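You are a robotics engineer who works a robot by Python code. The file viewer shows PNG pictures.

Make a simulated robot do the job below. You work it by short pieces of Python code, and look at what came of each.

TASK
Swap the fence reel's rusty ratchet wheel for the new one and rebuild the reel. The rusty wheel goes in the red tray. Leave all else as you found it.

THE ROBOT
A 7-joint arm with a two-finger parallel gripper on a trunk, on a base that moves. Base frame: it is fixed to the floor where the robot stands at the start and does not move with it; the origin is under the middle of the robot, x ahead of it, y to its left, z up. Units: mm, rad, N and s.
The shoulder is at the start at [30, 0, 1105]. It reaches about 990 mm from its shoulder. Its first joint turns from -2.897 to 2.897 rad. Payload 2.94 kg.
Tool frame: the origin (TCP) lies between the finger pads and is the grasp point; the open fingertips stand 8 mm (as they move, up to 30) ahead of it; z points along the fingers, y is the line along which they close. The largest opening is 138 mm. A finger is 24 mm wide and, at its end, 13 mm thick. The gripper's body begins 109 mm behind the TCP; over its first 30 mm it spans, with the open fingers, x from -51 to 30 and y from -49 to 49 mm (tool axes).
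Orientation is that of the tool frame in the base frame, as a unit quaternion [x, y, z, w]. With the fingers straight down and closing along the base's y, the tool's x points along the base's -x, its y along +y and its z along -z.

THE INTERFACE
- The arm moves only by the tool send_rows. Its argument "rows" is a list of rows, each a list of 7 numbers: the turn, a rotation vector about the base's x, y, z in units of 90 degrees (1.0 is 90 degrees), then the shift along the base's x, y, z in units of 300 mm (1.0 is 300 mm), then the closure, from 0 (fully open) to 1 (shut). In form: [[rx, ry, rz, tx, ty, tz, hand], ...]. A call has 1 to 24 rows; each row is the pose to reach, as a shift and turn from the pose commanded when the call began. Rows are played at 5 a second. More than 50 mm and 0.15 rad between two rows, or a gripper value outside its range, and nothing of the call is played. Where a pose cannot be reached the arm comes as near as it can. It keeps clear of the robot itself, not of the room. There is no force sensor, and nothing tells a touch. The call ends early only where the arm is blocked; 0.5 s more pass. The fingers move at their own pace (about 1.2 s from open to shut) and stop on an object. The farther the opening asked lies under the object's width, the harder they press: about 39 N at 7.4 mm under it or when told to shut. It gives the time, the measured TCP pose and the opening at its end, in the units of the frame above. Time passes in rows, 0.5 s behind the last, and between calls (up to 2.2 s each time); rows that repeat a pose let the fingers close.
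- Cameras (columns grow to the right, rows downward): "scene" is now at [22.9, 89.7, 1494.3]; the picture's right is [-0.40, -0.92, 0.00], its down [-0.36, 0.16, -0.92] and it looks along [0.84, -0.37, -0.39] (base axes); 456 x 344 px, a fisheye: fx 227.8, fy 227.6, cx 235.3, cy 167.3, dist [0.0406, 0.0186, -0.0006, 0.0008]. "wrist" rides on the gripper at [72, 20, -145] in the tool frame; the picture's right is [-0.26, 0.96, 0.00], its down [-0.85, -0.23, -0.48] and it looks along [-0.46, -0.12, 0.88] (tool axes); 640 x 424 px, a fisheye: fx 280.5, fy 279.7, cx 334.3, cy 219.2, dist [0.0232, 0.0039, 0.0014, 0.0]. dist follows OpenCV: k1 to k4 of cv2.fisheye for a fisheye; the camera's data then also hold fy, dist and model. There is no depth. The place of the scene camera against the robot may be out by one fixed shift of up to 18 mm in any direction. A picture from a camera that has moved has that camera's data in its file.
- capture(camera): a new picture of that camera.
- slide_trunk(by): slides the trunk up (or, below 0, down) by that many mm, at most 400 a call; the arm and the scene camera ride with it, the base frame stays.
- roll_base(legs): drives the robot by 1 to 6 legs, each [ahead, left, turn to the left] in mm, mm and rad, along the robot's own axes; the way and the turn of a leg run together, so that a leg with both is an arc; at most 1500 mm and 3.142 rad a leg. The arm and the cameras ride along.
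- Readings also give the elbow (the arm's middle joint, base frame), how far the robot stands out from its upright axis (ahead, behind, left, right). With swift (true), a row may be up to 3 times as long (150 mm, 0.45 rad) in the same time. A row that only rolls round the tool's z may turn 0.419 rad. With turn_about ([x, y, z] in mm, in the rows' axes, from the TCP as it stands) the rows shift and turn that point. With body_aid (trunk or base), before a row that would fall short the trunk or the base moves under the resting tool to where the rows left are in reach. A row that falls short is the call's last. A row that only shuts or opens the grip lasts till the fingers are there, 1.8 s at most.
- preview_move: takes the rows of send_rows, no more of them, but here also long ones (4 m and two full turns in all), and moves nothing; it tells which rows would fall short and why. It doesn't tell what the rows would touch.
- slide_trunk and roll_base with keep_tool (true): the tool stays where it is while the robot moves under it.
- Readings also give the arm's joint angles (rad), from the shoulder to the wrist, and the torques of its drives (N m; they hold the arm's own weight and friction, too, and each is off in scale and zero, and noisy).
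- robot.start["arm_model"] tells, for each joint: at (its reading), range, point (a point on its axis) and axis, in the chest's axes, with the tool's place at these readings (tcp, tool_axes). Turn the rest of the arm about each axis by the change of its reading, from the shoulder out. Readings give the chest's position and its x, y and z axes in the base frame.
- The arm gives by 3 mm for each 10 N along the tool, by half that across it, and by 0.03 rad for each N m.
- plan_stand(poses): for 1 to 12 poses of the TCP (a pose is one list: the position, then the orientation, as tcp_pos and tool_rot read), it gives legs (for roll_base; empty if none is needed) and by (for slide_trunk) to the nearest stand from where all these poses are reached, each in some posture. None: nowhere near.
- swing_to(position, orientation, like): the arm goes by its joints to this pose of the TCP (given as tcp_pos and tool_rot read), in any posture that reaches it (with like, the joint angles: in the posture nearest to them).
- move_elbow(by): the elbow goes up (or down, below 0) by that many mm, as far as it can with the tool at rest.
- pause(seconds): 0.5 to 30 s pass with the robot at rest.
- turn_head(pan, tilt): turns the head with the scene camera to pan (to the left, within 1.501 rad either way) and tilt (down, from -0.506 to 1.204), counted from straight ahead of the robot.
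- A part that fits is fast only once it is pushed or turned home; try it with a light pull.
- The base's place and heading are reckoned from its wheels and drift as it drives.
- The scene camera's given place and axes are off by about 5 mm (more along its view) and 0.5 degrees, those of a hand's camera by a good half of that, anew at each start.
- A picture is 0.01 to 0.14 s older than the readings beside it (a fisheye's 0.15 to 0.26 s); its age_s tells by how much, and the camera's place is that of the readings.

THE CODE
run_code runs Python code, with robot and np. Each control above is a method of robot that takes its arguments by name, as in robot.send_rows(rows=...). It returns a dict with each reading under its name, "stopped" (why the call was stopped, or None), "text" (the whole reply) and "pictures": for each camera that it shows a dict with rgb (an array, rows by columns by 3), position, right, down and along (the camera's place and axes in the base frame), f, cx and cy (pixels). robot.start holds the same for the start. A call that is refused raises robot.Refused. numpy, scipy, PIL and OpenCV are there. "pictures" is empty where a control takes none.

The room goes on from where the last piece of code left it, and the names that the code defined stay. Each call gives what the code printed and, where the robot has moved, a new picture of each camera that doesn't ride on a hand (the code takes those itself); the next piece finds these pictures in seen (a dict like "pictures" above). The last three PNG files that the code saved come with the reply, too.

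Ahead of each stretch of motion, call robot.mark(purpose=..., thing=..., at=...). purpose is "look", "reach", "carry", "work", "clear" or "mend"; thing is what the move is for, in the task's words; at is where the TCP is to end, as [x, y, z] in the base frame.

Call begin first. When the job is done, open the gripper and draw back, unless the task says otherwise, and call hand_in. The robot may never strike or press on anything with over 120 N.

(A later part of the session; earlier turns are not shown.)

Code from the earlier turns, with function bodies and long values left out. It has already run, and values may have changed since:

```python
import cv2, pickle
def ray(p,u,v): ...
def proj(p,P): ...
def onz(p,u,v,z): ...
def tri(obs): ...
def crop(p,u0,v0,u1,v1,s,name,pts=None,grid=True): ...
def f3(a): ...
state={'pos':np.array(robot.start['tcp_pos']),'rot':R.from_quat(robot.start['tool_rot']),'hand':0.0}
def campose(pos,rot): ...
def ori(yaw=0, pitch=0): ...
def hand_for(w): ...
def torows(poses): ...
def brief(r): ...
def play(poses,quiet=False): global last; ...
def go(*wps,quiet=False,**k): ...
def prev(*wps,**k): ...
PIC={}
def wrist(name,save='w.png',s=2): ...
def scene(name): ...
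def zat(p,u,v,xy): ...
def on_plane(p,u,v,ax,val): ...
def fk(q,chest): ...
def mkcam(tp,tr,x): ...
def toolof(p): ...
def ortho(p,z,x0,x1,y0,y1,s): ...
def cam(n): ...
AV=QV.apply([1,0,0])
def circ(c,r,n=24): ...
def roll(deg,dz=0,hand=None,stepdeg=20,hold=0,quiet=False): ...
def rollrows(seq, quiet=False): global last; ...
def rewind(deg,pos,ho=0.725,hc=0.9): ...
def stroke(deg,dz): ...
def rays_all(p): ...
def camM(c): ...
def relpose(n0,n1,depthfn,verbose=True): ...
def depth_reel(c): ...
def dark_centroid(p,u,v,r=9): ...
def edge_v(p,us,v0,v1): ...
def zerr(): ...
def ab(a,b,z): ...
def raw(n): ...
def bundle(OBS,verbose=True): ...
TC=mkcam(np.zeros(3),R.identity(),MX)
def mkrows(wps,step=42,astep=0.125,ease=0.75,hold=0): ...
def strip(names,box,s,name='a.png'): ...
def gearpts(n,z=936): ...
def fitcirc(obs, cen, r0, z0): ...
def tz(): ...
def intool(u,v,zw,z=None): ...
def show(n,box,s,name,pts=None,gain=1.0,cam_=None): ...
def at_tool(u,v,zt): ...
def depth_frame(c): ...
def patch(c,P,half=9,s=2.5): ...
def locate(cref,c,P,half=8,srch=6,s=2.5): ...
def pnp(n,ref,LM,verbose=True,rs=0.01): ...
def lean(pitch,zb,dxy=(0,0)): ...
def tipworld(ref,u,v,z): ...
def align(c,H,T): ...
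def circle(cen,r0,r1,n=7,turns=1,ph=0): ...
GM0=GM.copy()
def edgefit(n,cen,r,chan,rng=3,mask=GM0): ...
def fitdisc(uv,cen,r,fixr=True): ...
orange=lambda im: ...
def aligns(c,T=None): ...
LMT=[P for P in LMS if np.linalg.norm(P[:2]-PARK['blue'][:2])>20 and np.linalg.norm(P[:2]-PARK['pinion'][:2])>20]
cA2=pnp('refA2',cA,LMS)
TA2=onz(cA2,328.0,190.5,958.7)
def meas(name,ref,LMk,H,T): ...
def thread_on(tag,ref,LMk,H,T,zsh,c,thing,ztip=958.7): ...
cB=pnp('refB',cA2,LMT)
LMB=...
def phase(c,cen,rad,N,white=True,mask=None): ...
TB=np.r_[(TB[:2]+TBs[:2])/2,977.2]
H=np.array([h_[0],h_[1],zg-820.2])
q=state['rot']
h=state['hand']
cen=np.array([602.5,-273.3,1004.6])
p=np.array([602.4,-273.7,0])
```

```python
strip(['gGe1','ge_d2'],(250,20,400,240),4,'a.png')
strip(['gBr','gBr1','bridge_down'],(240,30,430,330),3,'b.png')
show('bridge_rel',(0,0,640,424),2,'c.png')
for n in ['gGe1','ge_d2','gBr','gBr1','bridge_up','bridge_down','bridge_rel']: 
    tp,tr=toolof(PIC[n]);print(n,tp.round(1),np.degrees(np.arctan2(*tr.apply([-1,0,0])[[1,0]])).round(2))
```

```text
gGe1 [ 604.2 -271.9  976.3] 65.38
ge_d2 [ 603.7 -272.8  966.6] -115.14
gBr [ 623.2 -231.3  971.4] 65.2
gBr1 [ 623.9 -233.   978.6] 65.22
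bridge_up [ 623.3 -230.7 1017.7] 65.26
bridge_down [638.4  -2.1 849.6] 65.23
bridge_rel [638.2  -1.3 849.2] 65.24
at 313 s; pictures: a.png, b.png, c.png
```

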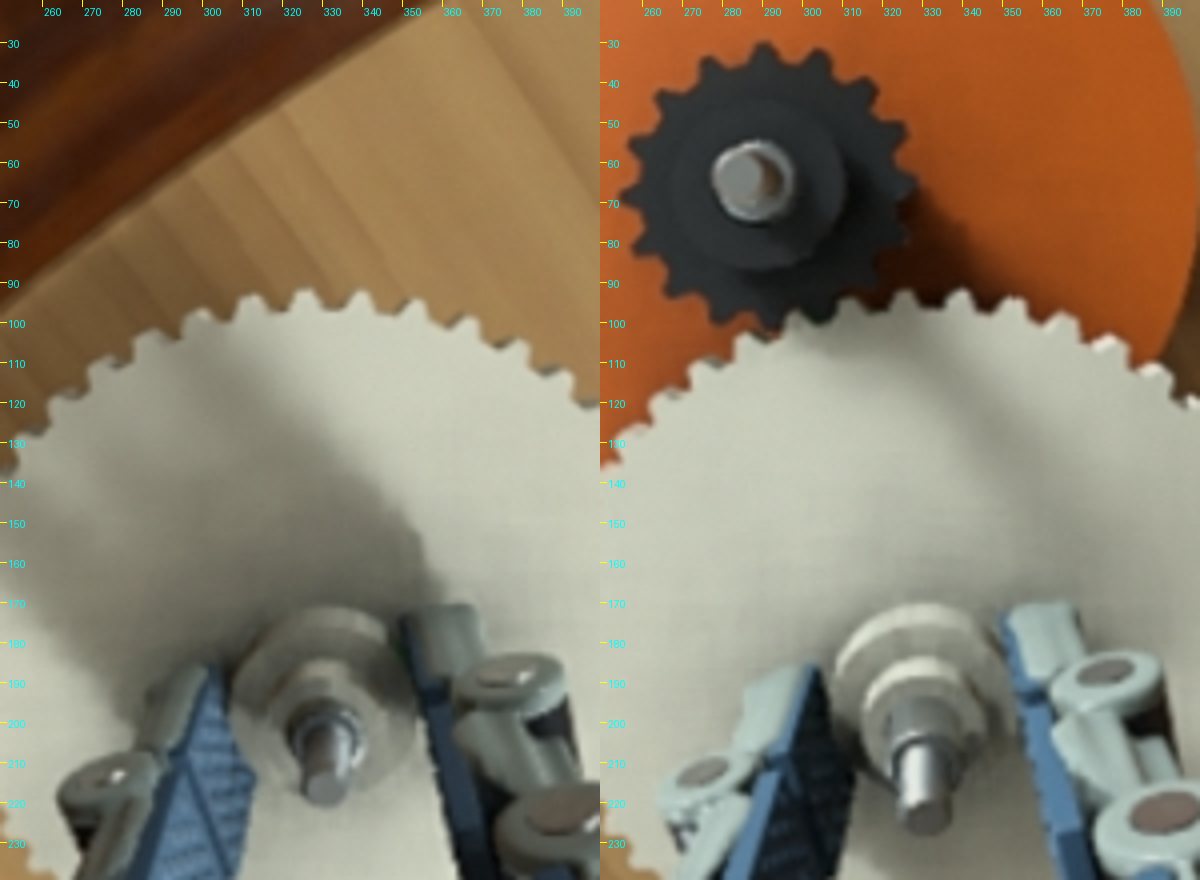

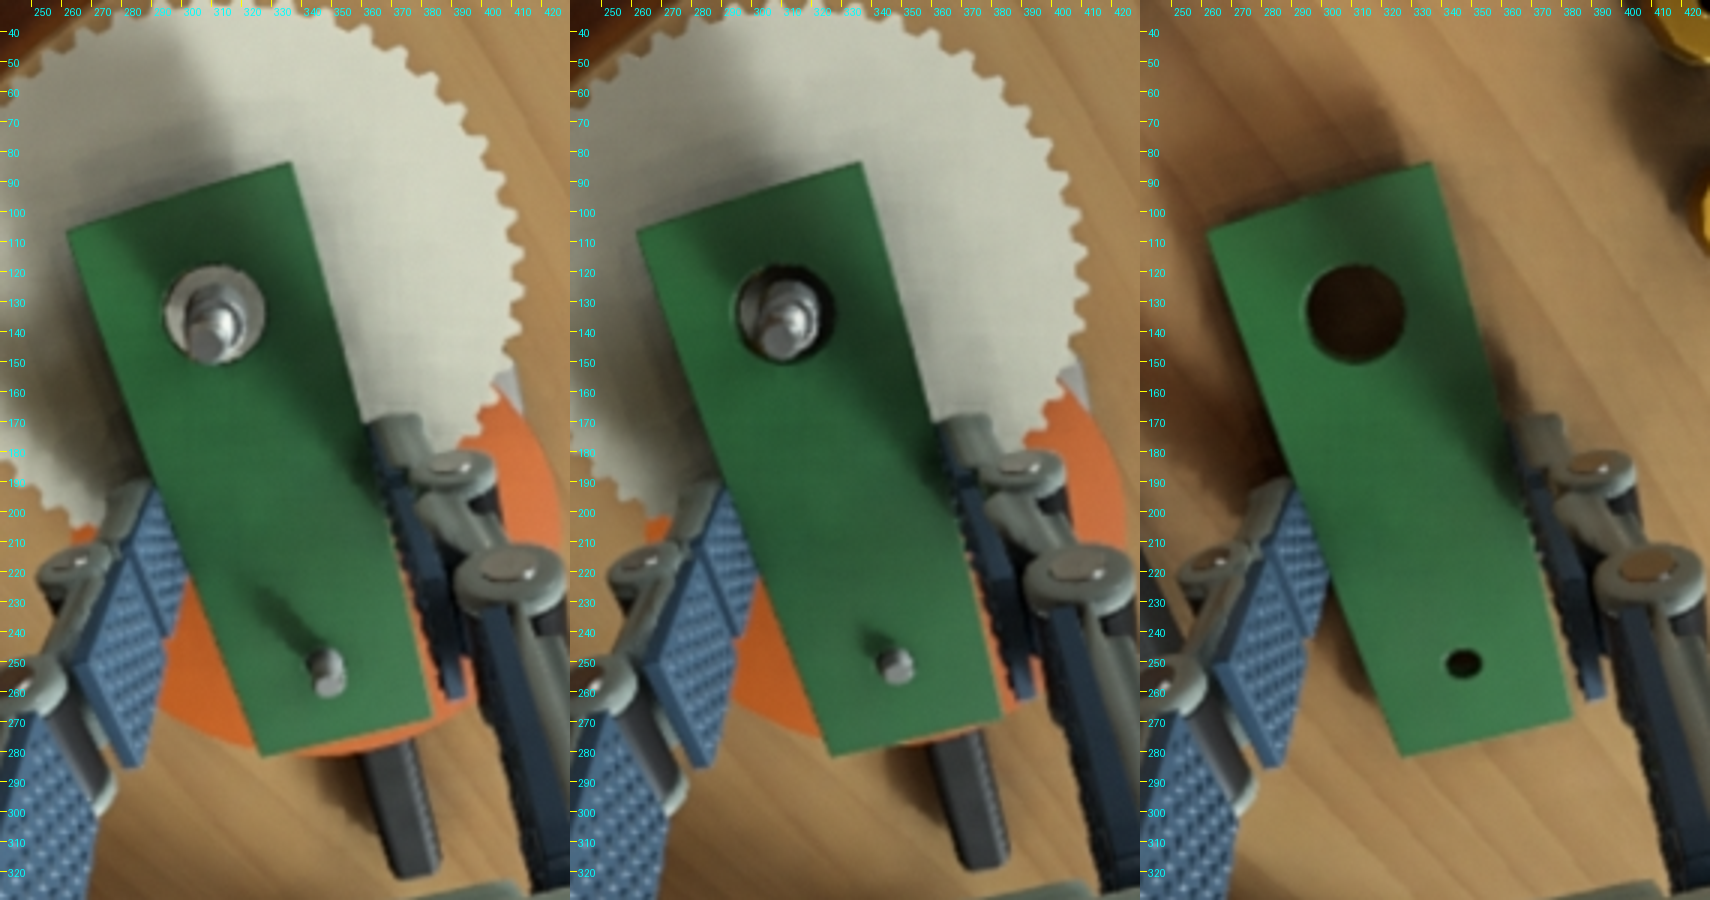

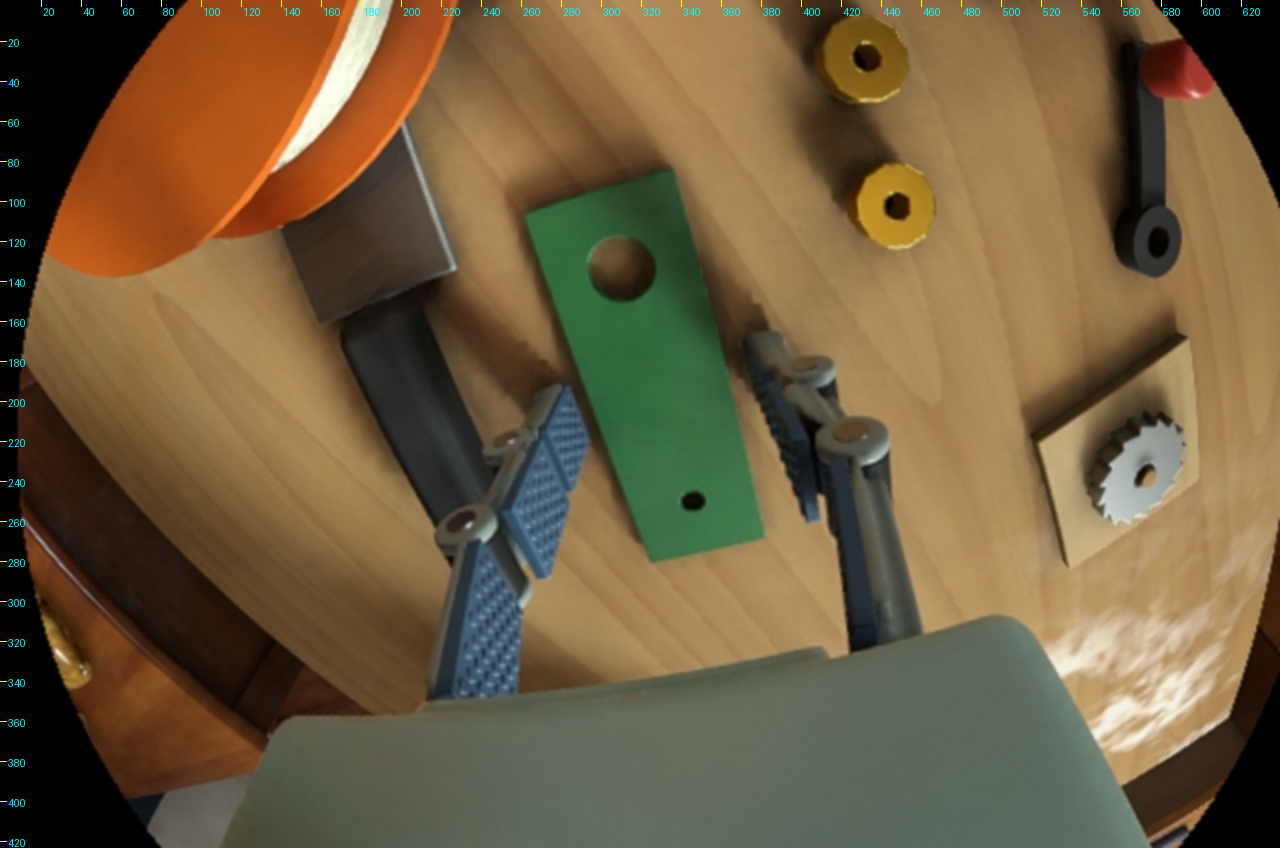

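```python
strip(['gGe','ge_d2'],(280,160,380,240),6,'a.png')
GM=GM0.copy()
robot.mark(purpose='clear',thing='white gear',at=[602.8,-273.0,1020])
play([(np.array([602.4,-273.7,965.5]),q,0.7)],quiet=True)
wrist('ge_rel',save=None)
QB=ori(-114.8,0)
robot.mark(purpose='reach',thing='green bridge',at=[638.3,-1.5,849.5])
go(([602.6,-273.3,1000],q,0.6),([608,-245,1030],QB,0.55),([630,-70,1000],QB,0.55),([638.3,-3,915],QB,0.55),([638.3,-1.5,872],QB,0.55),hold=1)
wrist('rBr0',save='b.png')
```

```text
t 316.5 tcp [638.1, -1.9, 871.7] err [-0.2 -0.4 -0.3] rerr [-0.004 -0.    -0.005] w 62.5 stop None 
   q [0.138, 0.885, 0.229, 1.286, -0.213, 0.993, 2.135] tau [0.37, -23.03, 0.94, -7.32, -0.04, -0.07, 0.0] chest [0.3, -0.7, 1104.6]
at 317 s; pictures: scene, a.png, b.png
```

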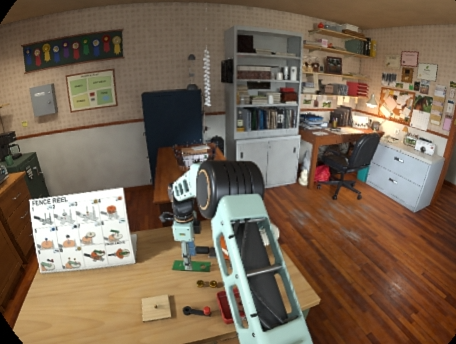

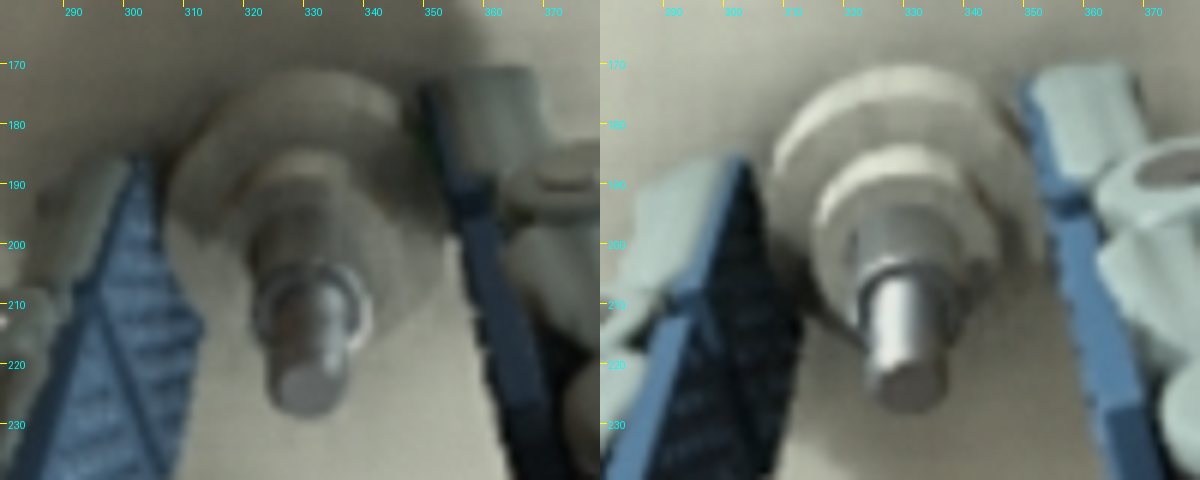

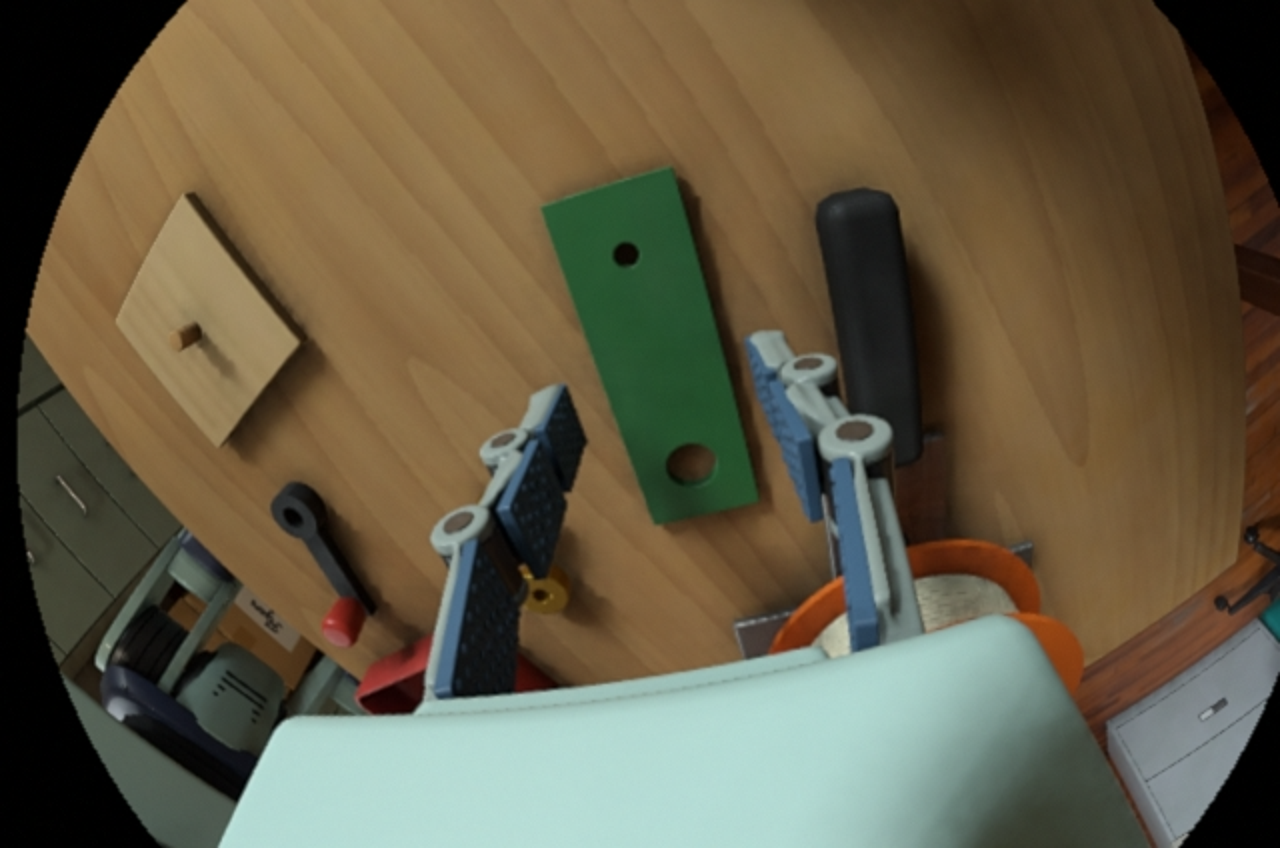

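```python
for nm,uv in dict(small=(312.7,127.2),big=(345.7,232.2),c1=(271.5,104.5),c2=(336,84),c3=(379,251),c4=(328,262)).items():
    print(nm,intool(*uv,825.0).round(1))
print(tz())
strip(['gBr','bridge_down'],(280,170,400,270),6,'a.png')
```

```text
small [45.6 -0.5 46.8]
big [-42.6   0.5  46.8]
c1 [ 69.4 -23.1  46.8]
c2 [70.3 22.9 46.8]
c3 [-68.5  23.4  46.8]
c4 [-68.1 -21.7  46.8]
871.8468747949224
at 317 s; pictures: a.png
```

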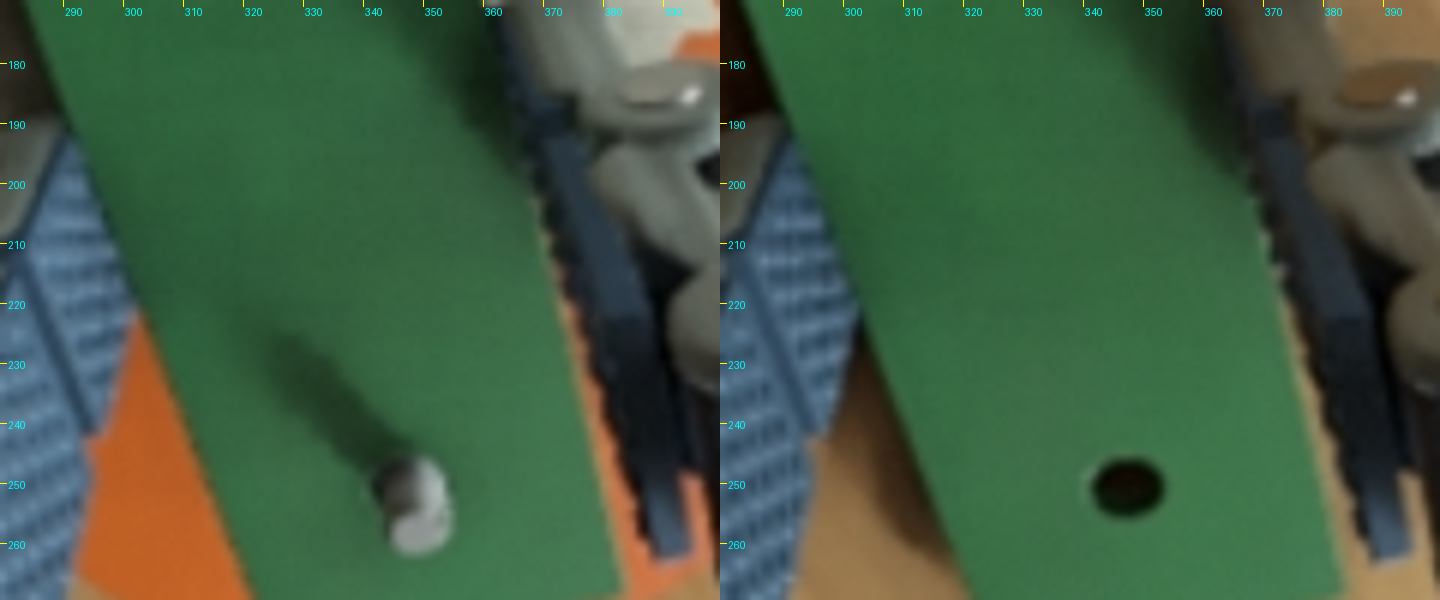

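```python
pB_=np.array([638.3,-1.5,0])+AV*1.0
QB=ori(-115.0,0)
go((pB_+[0,0,849.7],QB,0.57),step=14,hold=1,quiet=True)
play([(pB_+[0,0,849.7],QB,0.75)]);print(zerr())
wrist('rBr',save='b.png')
for nm,uv in dict(small=(312.7,127.2)).items(): pass
show('rBr',(240,60,420,300),4,'a.png',gain=1.3)
```

```text
t 318.1 tcp [638.4, -2.3, 849.7] err [-0.3 -1.7  0. ] rerr [-0.004 -0.    -0.001] w 48.1 stop None 
   q [0.131, 0.918, 0.218, 1.29, -0.215, 0.955, 2.136] tau [0.19, -22.93, 1.0, -7.3, -0.07, -0.03, 0.0] chest [0.3, -0.7, 1104.6]
0.25015802692939815
at 318 s; pictures: scene, b.png, a.png
```

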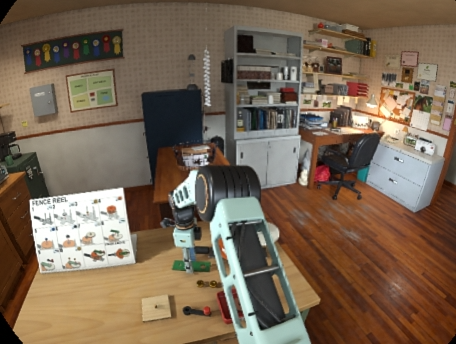

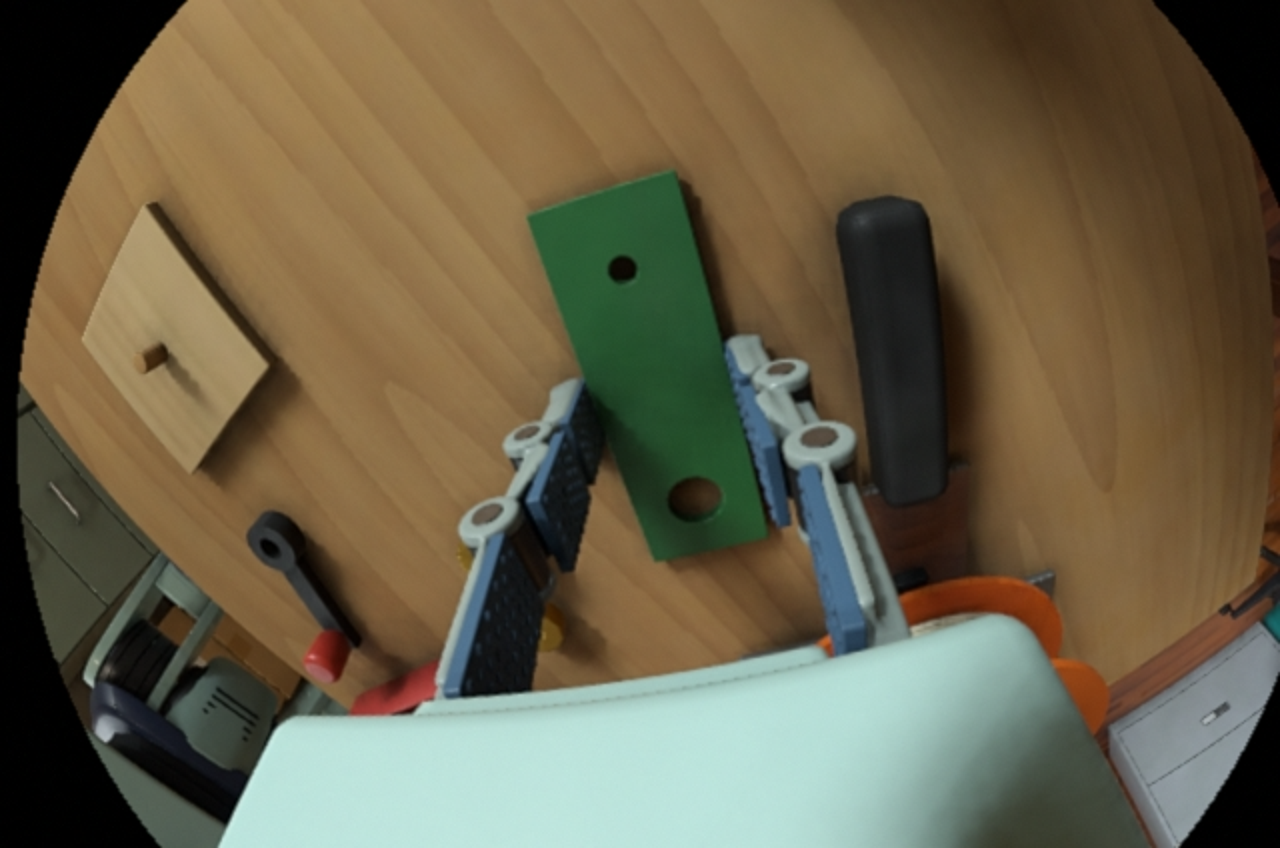

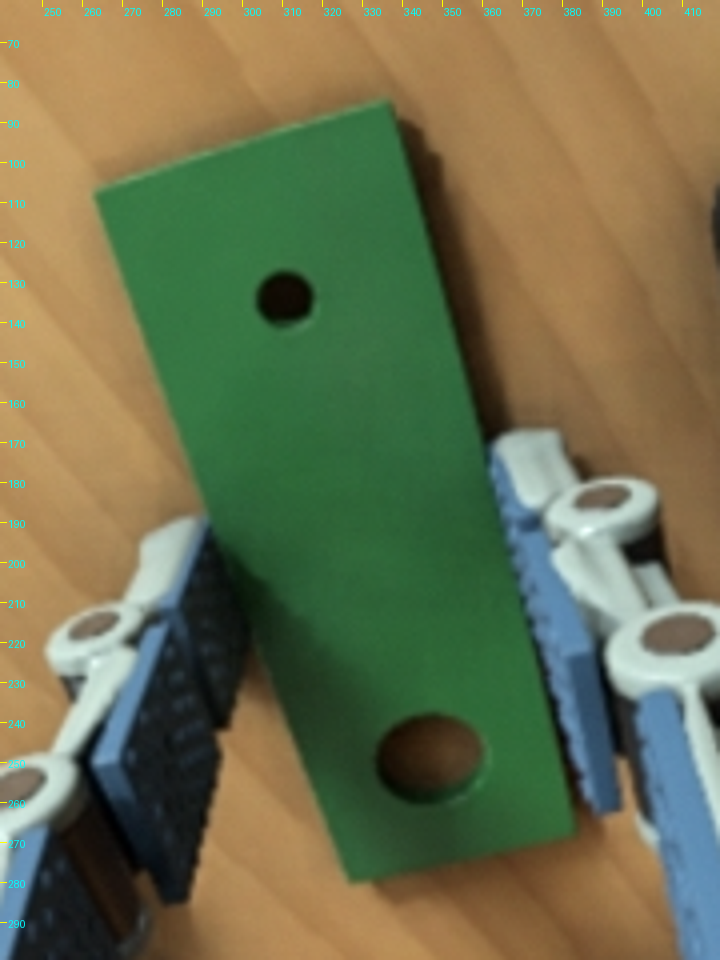

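```python
Hs=at_tool(310.8,134.3,24.8);Hb=at_tool(347.4,249.4,24.8)
print(Hs,Hb,np.linalg.norm(Hs-Hb),np.degrees(np.arctan2(*(Hs-Hb)[[1,0]])),TA2,TB)
dang=np.degrees(np.arctan2(*(Hs-Hb)[[1,0]]))
# world direction of hole line should be 65.47 deg
best=None
for yw in np.arange(-117,-112,0.05):
    d=ori(yw,0).apply(Hs-Hb);a=np.degrees(np.arctan2(d[1],d[0]))
    if best is None or abs(a-65.47)<best[0]: best=(abs(a-65.47),yw)
QB=ori(best[1],0);print(best)
pM=np.array([640.4,-191.6,0])-QB.apply(Hs)*[1,1,0];print(pM)
h=0.75
robot.mark(purpose='carry',thing='green bridge',at=(pM+[0,0,972]).tolist())
go((pB_+[0,0,900],QB,h),([636,-30,985],QB,h),([628,-150,1030],QB,h),(pM+[0,3,1024],QB,h),(pM+[0,0,1012],QB,h),quiet=True)
play([(pM+[0,0,z],QB,h) for z in (1004,997,994,994)])
wrist('br_up',save='b.png');show('br_up',(240,60,420,300),4,'a.png',gain=1.3)
```

```text
[44.80987326 -0.30478964 24.8       ] [-44.4451524   0.5697617  24.8      ] 89.25931013482464 -0.5613857284041196 [ 640.93891128 -190.59482372  958.7       ] [ 603.87285157 -272.34601456  977.2       ]
(np.float64(0.008614271595988043), np.float64(-115.10000000000011))
[ 621.66768562 -232.3077147     0.        ]
t 322.2 tcp [622.4, -231.7, 993.5] err [ 0.7  0.6 -0.5] rerr [-0.004 -0.     0.001] w 48.1 stop None 
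   q [0.483, 0.84, 0.229, 1.0, -0.178, 1.316, 1.724] tau [-0.1, -23.07, 0.6, -8.3, -0.14, -0.02, 0.04] chest [0.4, -0.7, 1104.6]
at 322 s; pictures: scene, b.png, a.png
```

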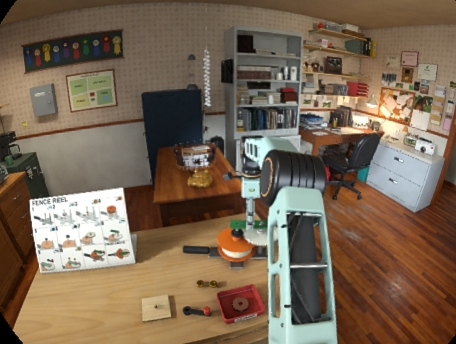

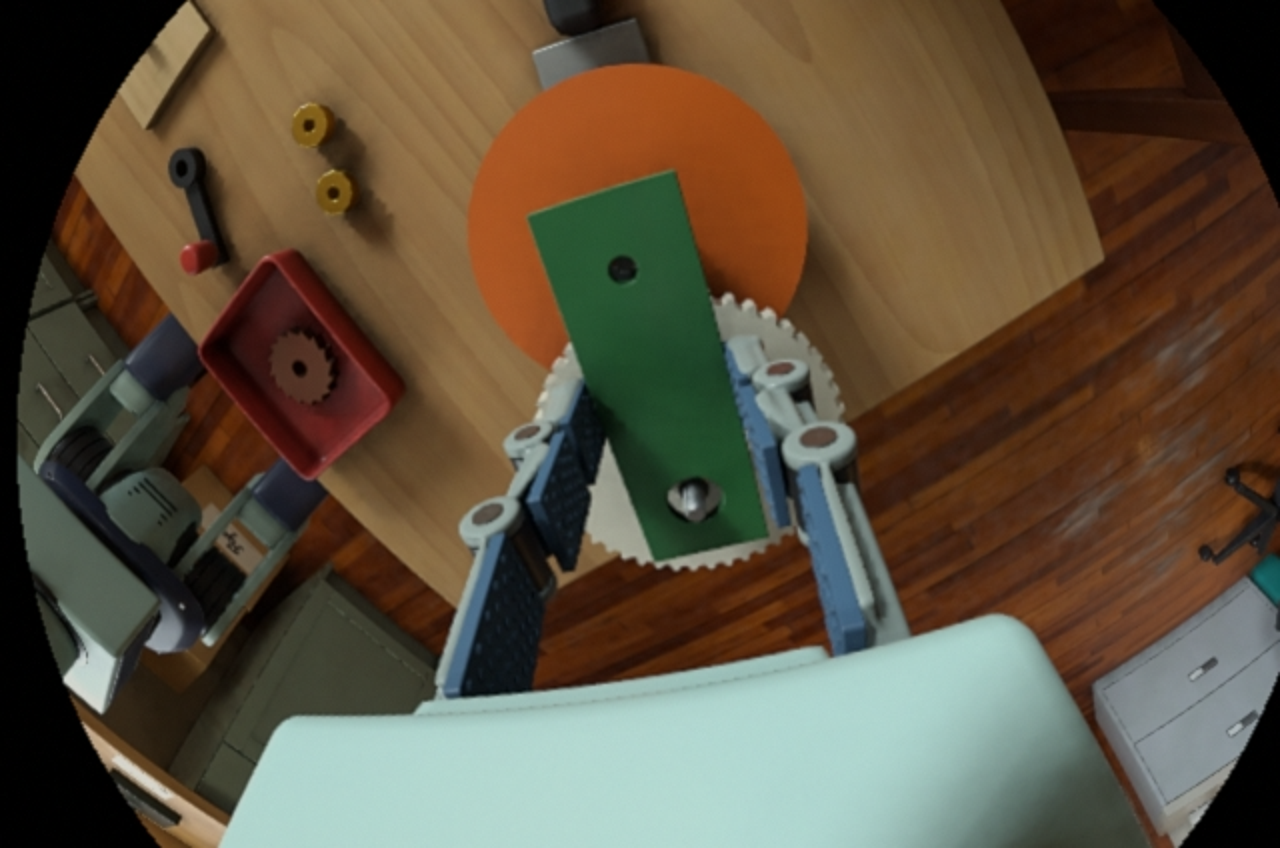

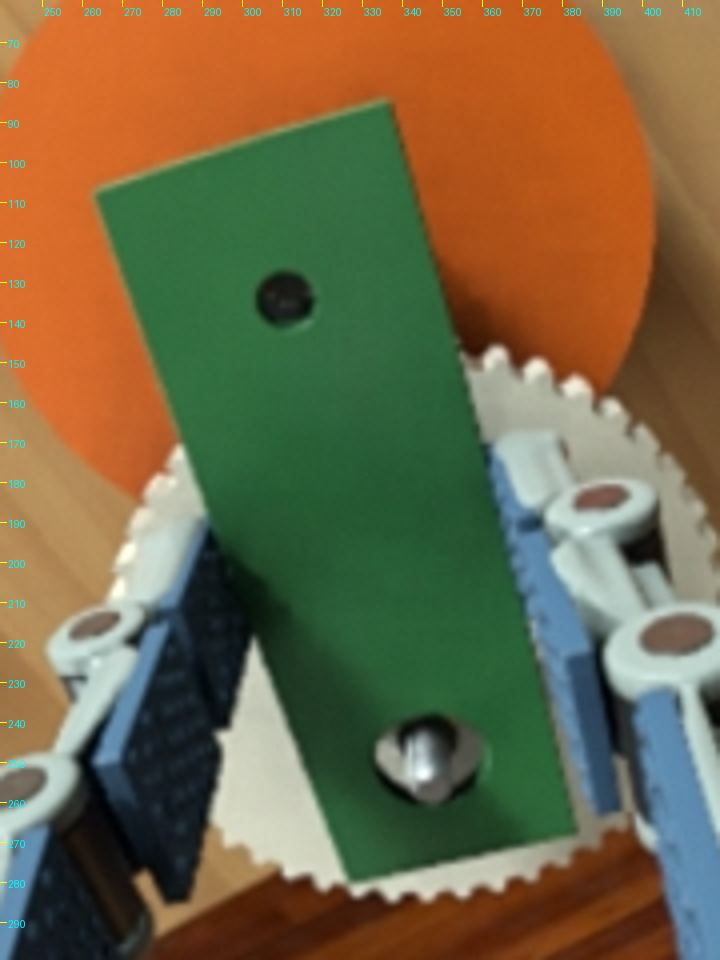

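```python
GMb=np.zeros_like(GM0,dtype=np.uint8);cv2.fillPoly(GMb,[np.array([[258,104],[340,80],[388,270],[324,285]])],1);GM=GM0|(GMb>0)
c=pnp('br_up',cB,LMB);Hs0=Hs+[0,0,5];Hb0=Hb+[0,0,5]
align(c,Hs0,TA2);align(c,Hb0,TB)
c_=pnp('br_up',cA2,LMT);align(c_,Hs0,TA2)
pts=np.vstack([proj(c,circ(TA2,4,12))])
show('br_up',(295,120,327,150),24,'a.png',gain=4,pts=pts)
pts=np.vstack([proj(c,circ(TB,4,12)),proj(c,circ(TB+[0,0,-14.9],6,12))])
show('br_up',(325,228,370,270),20,'b.png',gain=1.5,pts=pts)
```

```text
br_up n 11 TCP [ 623.  -231.9  995.1] vs read [ 0.6 -0.2  1.6] tilt [0.0019 0.0038] med 0.1
  offset world [-0.85  0.72] tool [ 0.29 -1.08] part bottom z 965.1
  offset world [-0.7  0.1] tool [-0.21 -0.67] part bottom z 965.5
br_up n 12 TCP [ 622.4 -231.2  995. ] vs read [-0.   0.5  1.5] tilt [-0.0007  0.0043] med 0.09
  offset world [-0.25  0.02] tool [-0.08 -0.23] part bottom z 965.0
at 322 s; pictures: a.png, b.png
```

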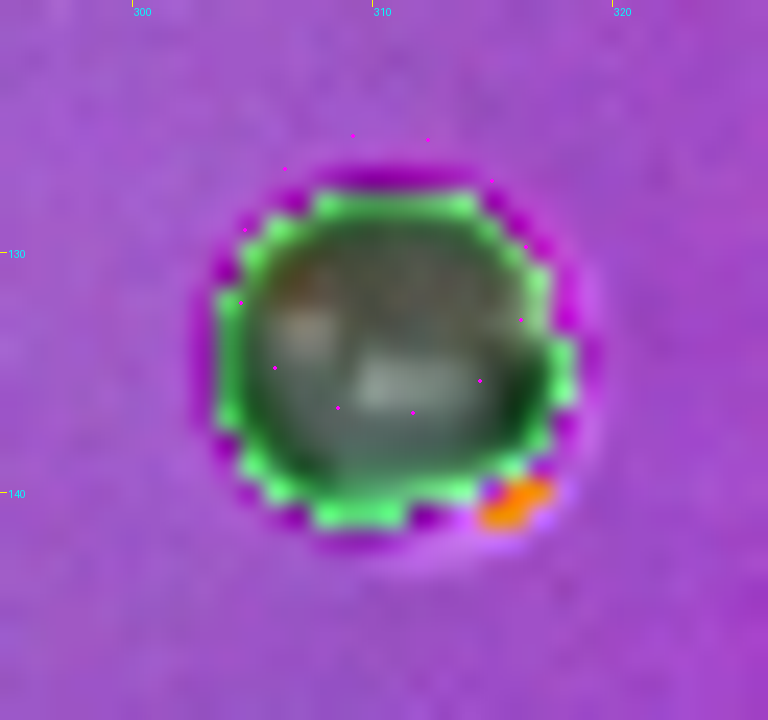

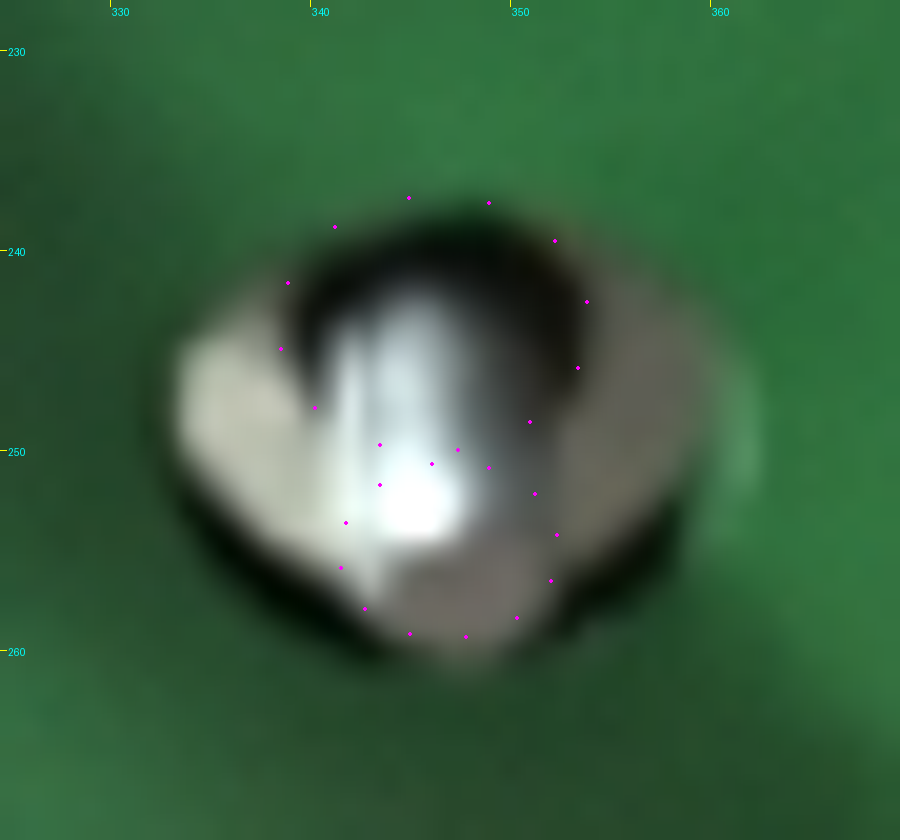

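```python
t0=last['joint torques'][1]
pM=pM+[-0.35,0.15,0]
play([(pM+[0,0,z],QB,h) for z in (991.5,989.5,987.5,985.5,985.5)],quiet=True)
wrist('br_1',save=None);c=pnp('br_1',cA2,LMT);e,zb=align(c,Hs0,TA2);align(c,Hb0,TB);print(last['joint torques'][1]-t0,zerr())
strip(['br_up','br_1'],(280,100,380,275),5,'a.png')
```

```text
br_1 n 12 TCP [ 621.6 -230.6  986.8] vs read [0.1 1.7 3.1] tilt [-0.0005  0.0048] med 0.14
  offset world [ 0.53 -0.54] tool [-0.27  0.71] part bottom z 956.8
  offset world [ 0.66 -1.16] tool [-0.77  1.09] part bottom z 957.2
-0.0799999999999983 -0.5732902618940443
at 323 s; pictures: scene, a.png
```

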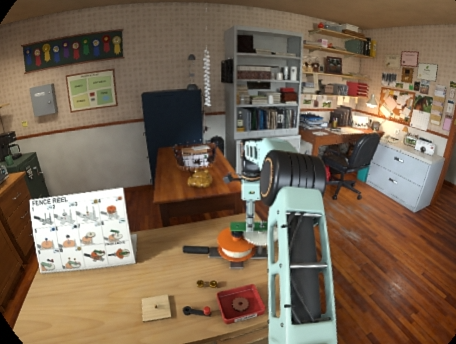

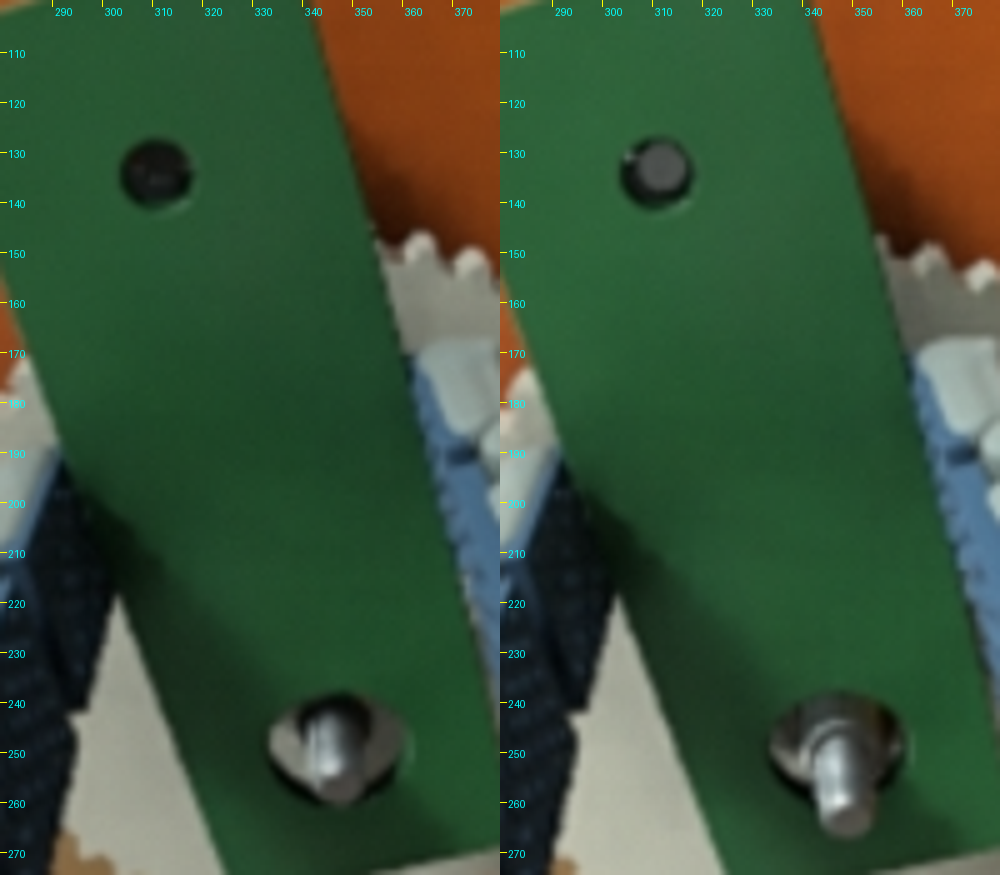

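```python
pts=np.vstack([proj(TC,circ(Hb,10.5,24)),proj(TC,circ([Hb[0],Hb[1],9.0],4,12)),proj(TC,circ([Hb[0],Hb[1],23.5],6,12))])
show('br_1',(325,230,372,274),20,'b.png',gain=1.5,pts=pts)
print(at_tool(348.7,262.5,9.0),Hb)
```

```text
[-44.82826332   0.76809737   9.        ] [-44.4451524   0.5697617  24.8      ]
at 323 s; pictures: b.png
```

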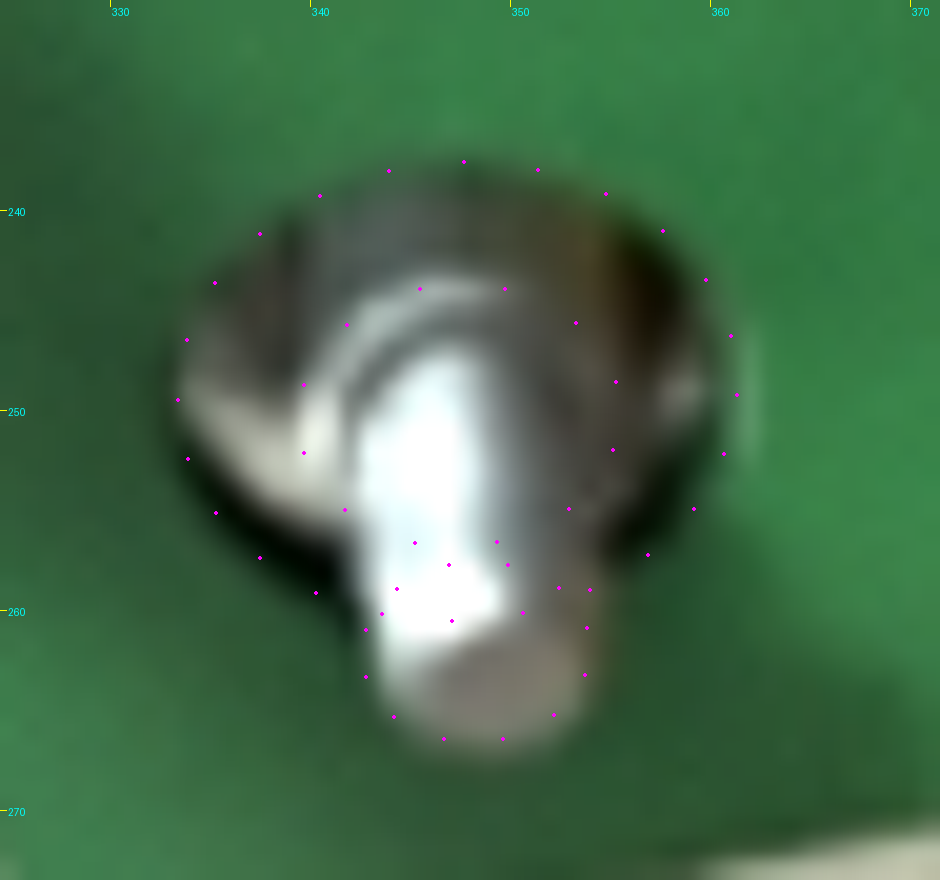

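```python
pM=pM+[0.15,-0.25,0]
play([(pM+[0,0,z],QB,h) for z in (983,980,977.5,975,973,971.5,971.5)],quiet=True)
wrist('br_2',save=None);c=pnp('br_2',cA2,LMT);e,zb=align(c,Hs0,TA2);align(c,Hb0,TB);print(last['joint torques'],last['joint torques'][1]-t0,zerr())
strip(['br_1','br_2'],(250,75,400,290),4,'a.png')
```

```text
br_2 n 12 TCP [ 622.2 -229.9  981.2] vs read [0.3 2.3 1.1] tilt [-0.0016  0.0226] med 0.12
  offset world [-0.12 -0.62] tool [-0.61  0.16] part bottom z 950.5
  offset world [ 0.12 -1.3 ] tool [-1.12  0.66] part bottom z 952.3
[2.01, -13.54, -0.45, -3.54, -0.08, -0.38, -0.07] 9.530000000000001 8.060463234976964
at 325 s; pictures: scene, a.png
```

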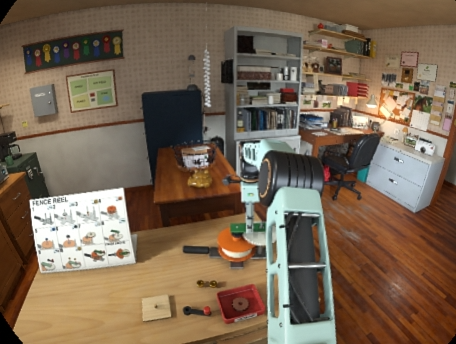

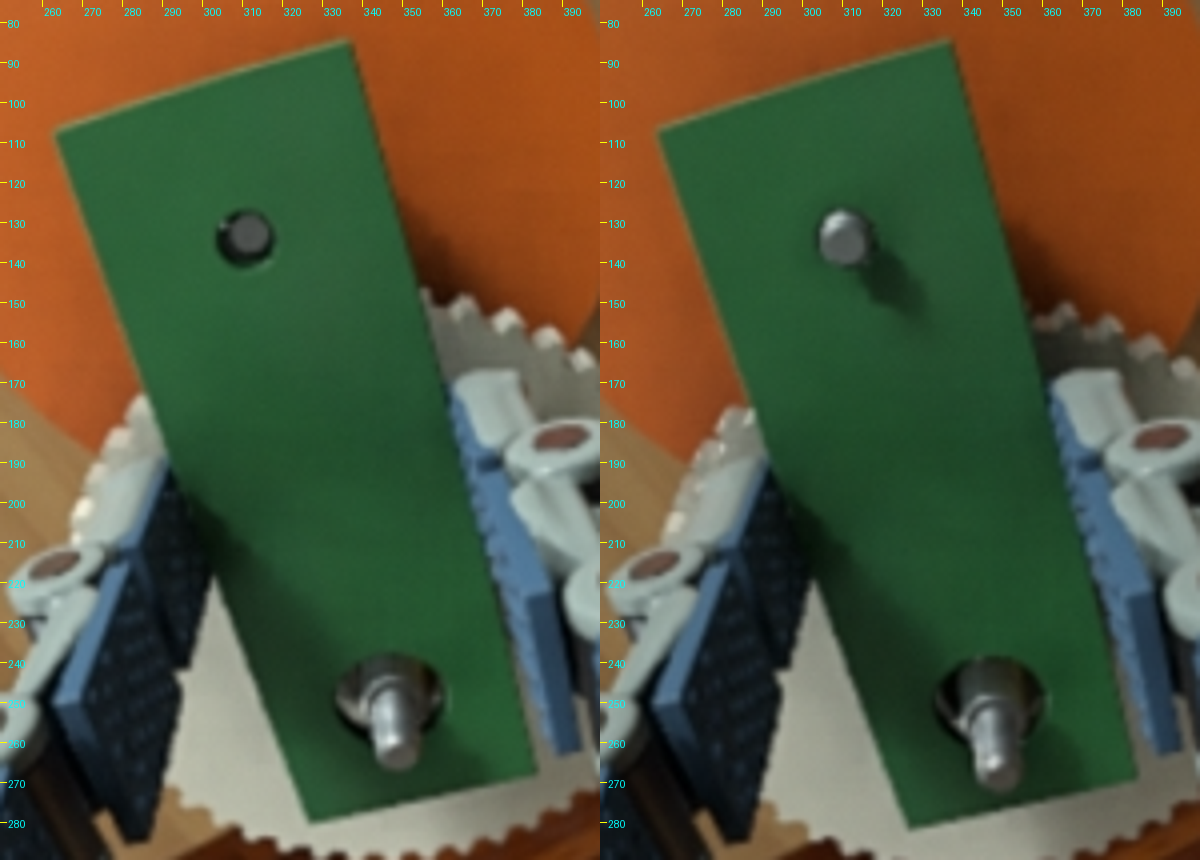

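```python
show('br_2',(325,230,372,278),20,'b.png',gain=1.7)
show('gBr',(288,112,335,156),20,'a.png',gain=1.5)
```

```text
at 325 s; pictures: b.png, a.png
```

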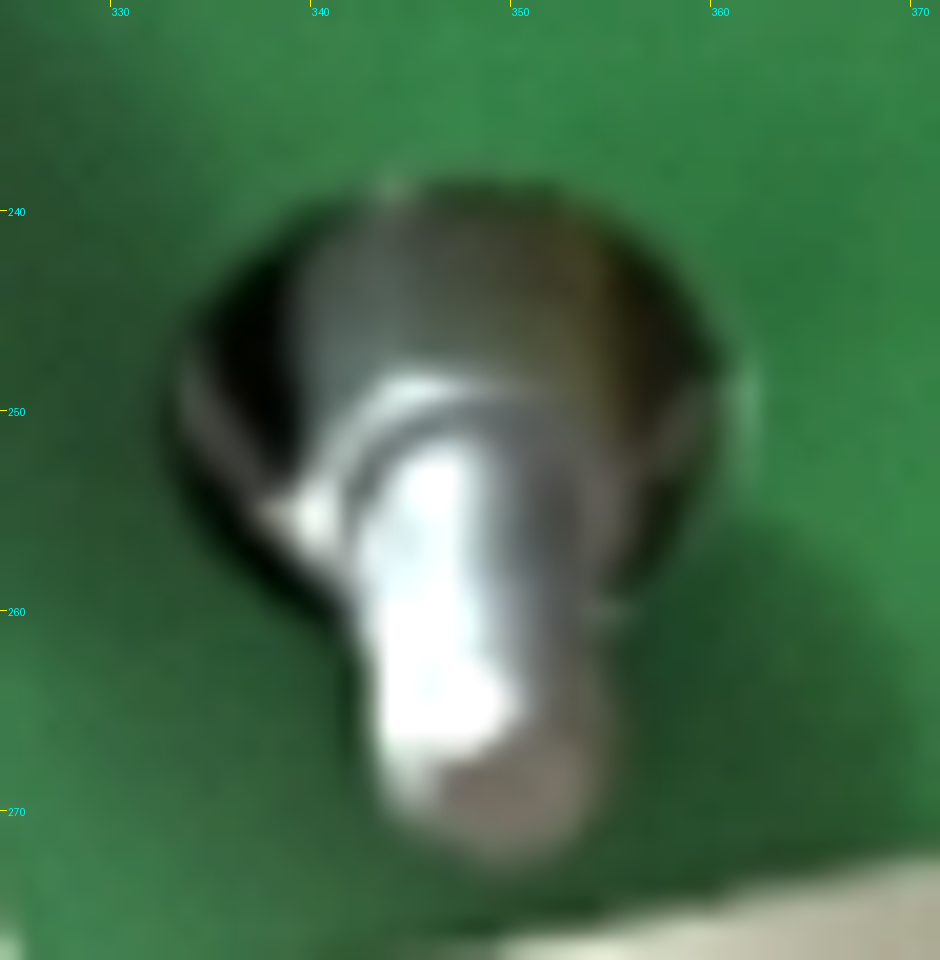

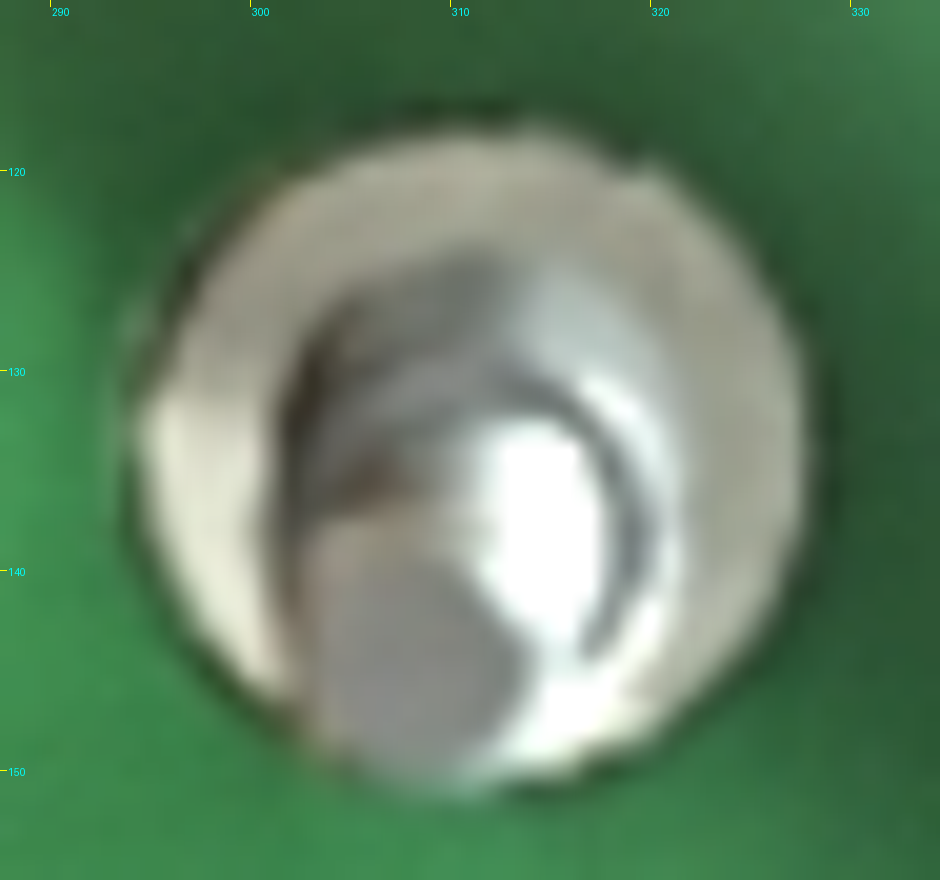

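```python
cen=pM-AV*0.4+[0,0,977.6]
robot.mark(purpose='work',thing='green bridge',at=(pM+[0,0,972]).tolist())
play(circle(cen,1.2,0.6,turns=1.5,ph=4.3)+[(cen+[0,0,-1],QB,h)]*2,quiet=True)
wrist('br_3',save=None);c=pnp('br_3',cA2,LMT);e,zb=align(c,Hs0,TA2);align(c,Hb0,TB);print(last['joint torques'],last['joint torques'][1]-t0,zerr())
strip(['br_2','br_3'],(250,75,400,290),4,'a.png')
```

```text
br_3 n 12 TCP [ 622.5 -230.7  980.7] vs read [0.7 1.1 0.9] tilt [-0.0012  0.0098] med 0.09
  offset world [-0.4  -0.24] tool [-0.39 -0.26] part bottom z 950.5
  offset world [-0.19 -0.89] tool [-0.89  0.21] part bottom z 951.2
[0.04, -18.88, -0.02, -6.33, -0.06, -0.18, 0.03] 4.190000000000001 2.865090414535075
at 327 s; pictures: scene, a.png
```

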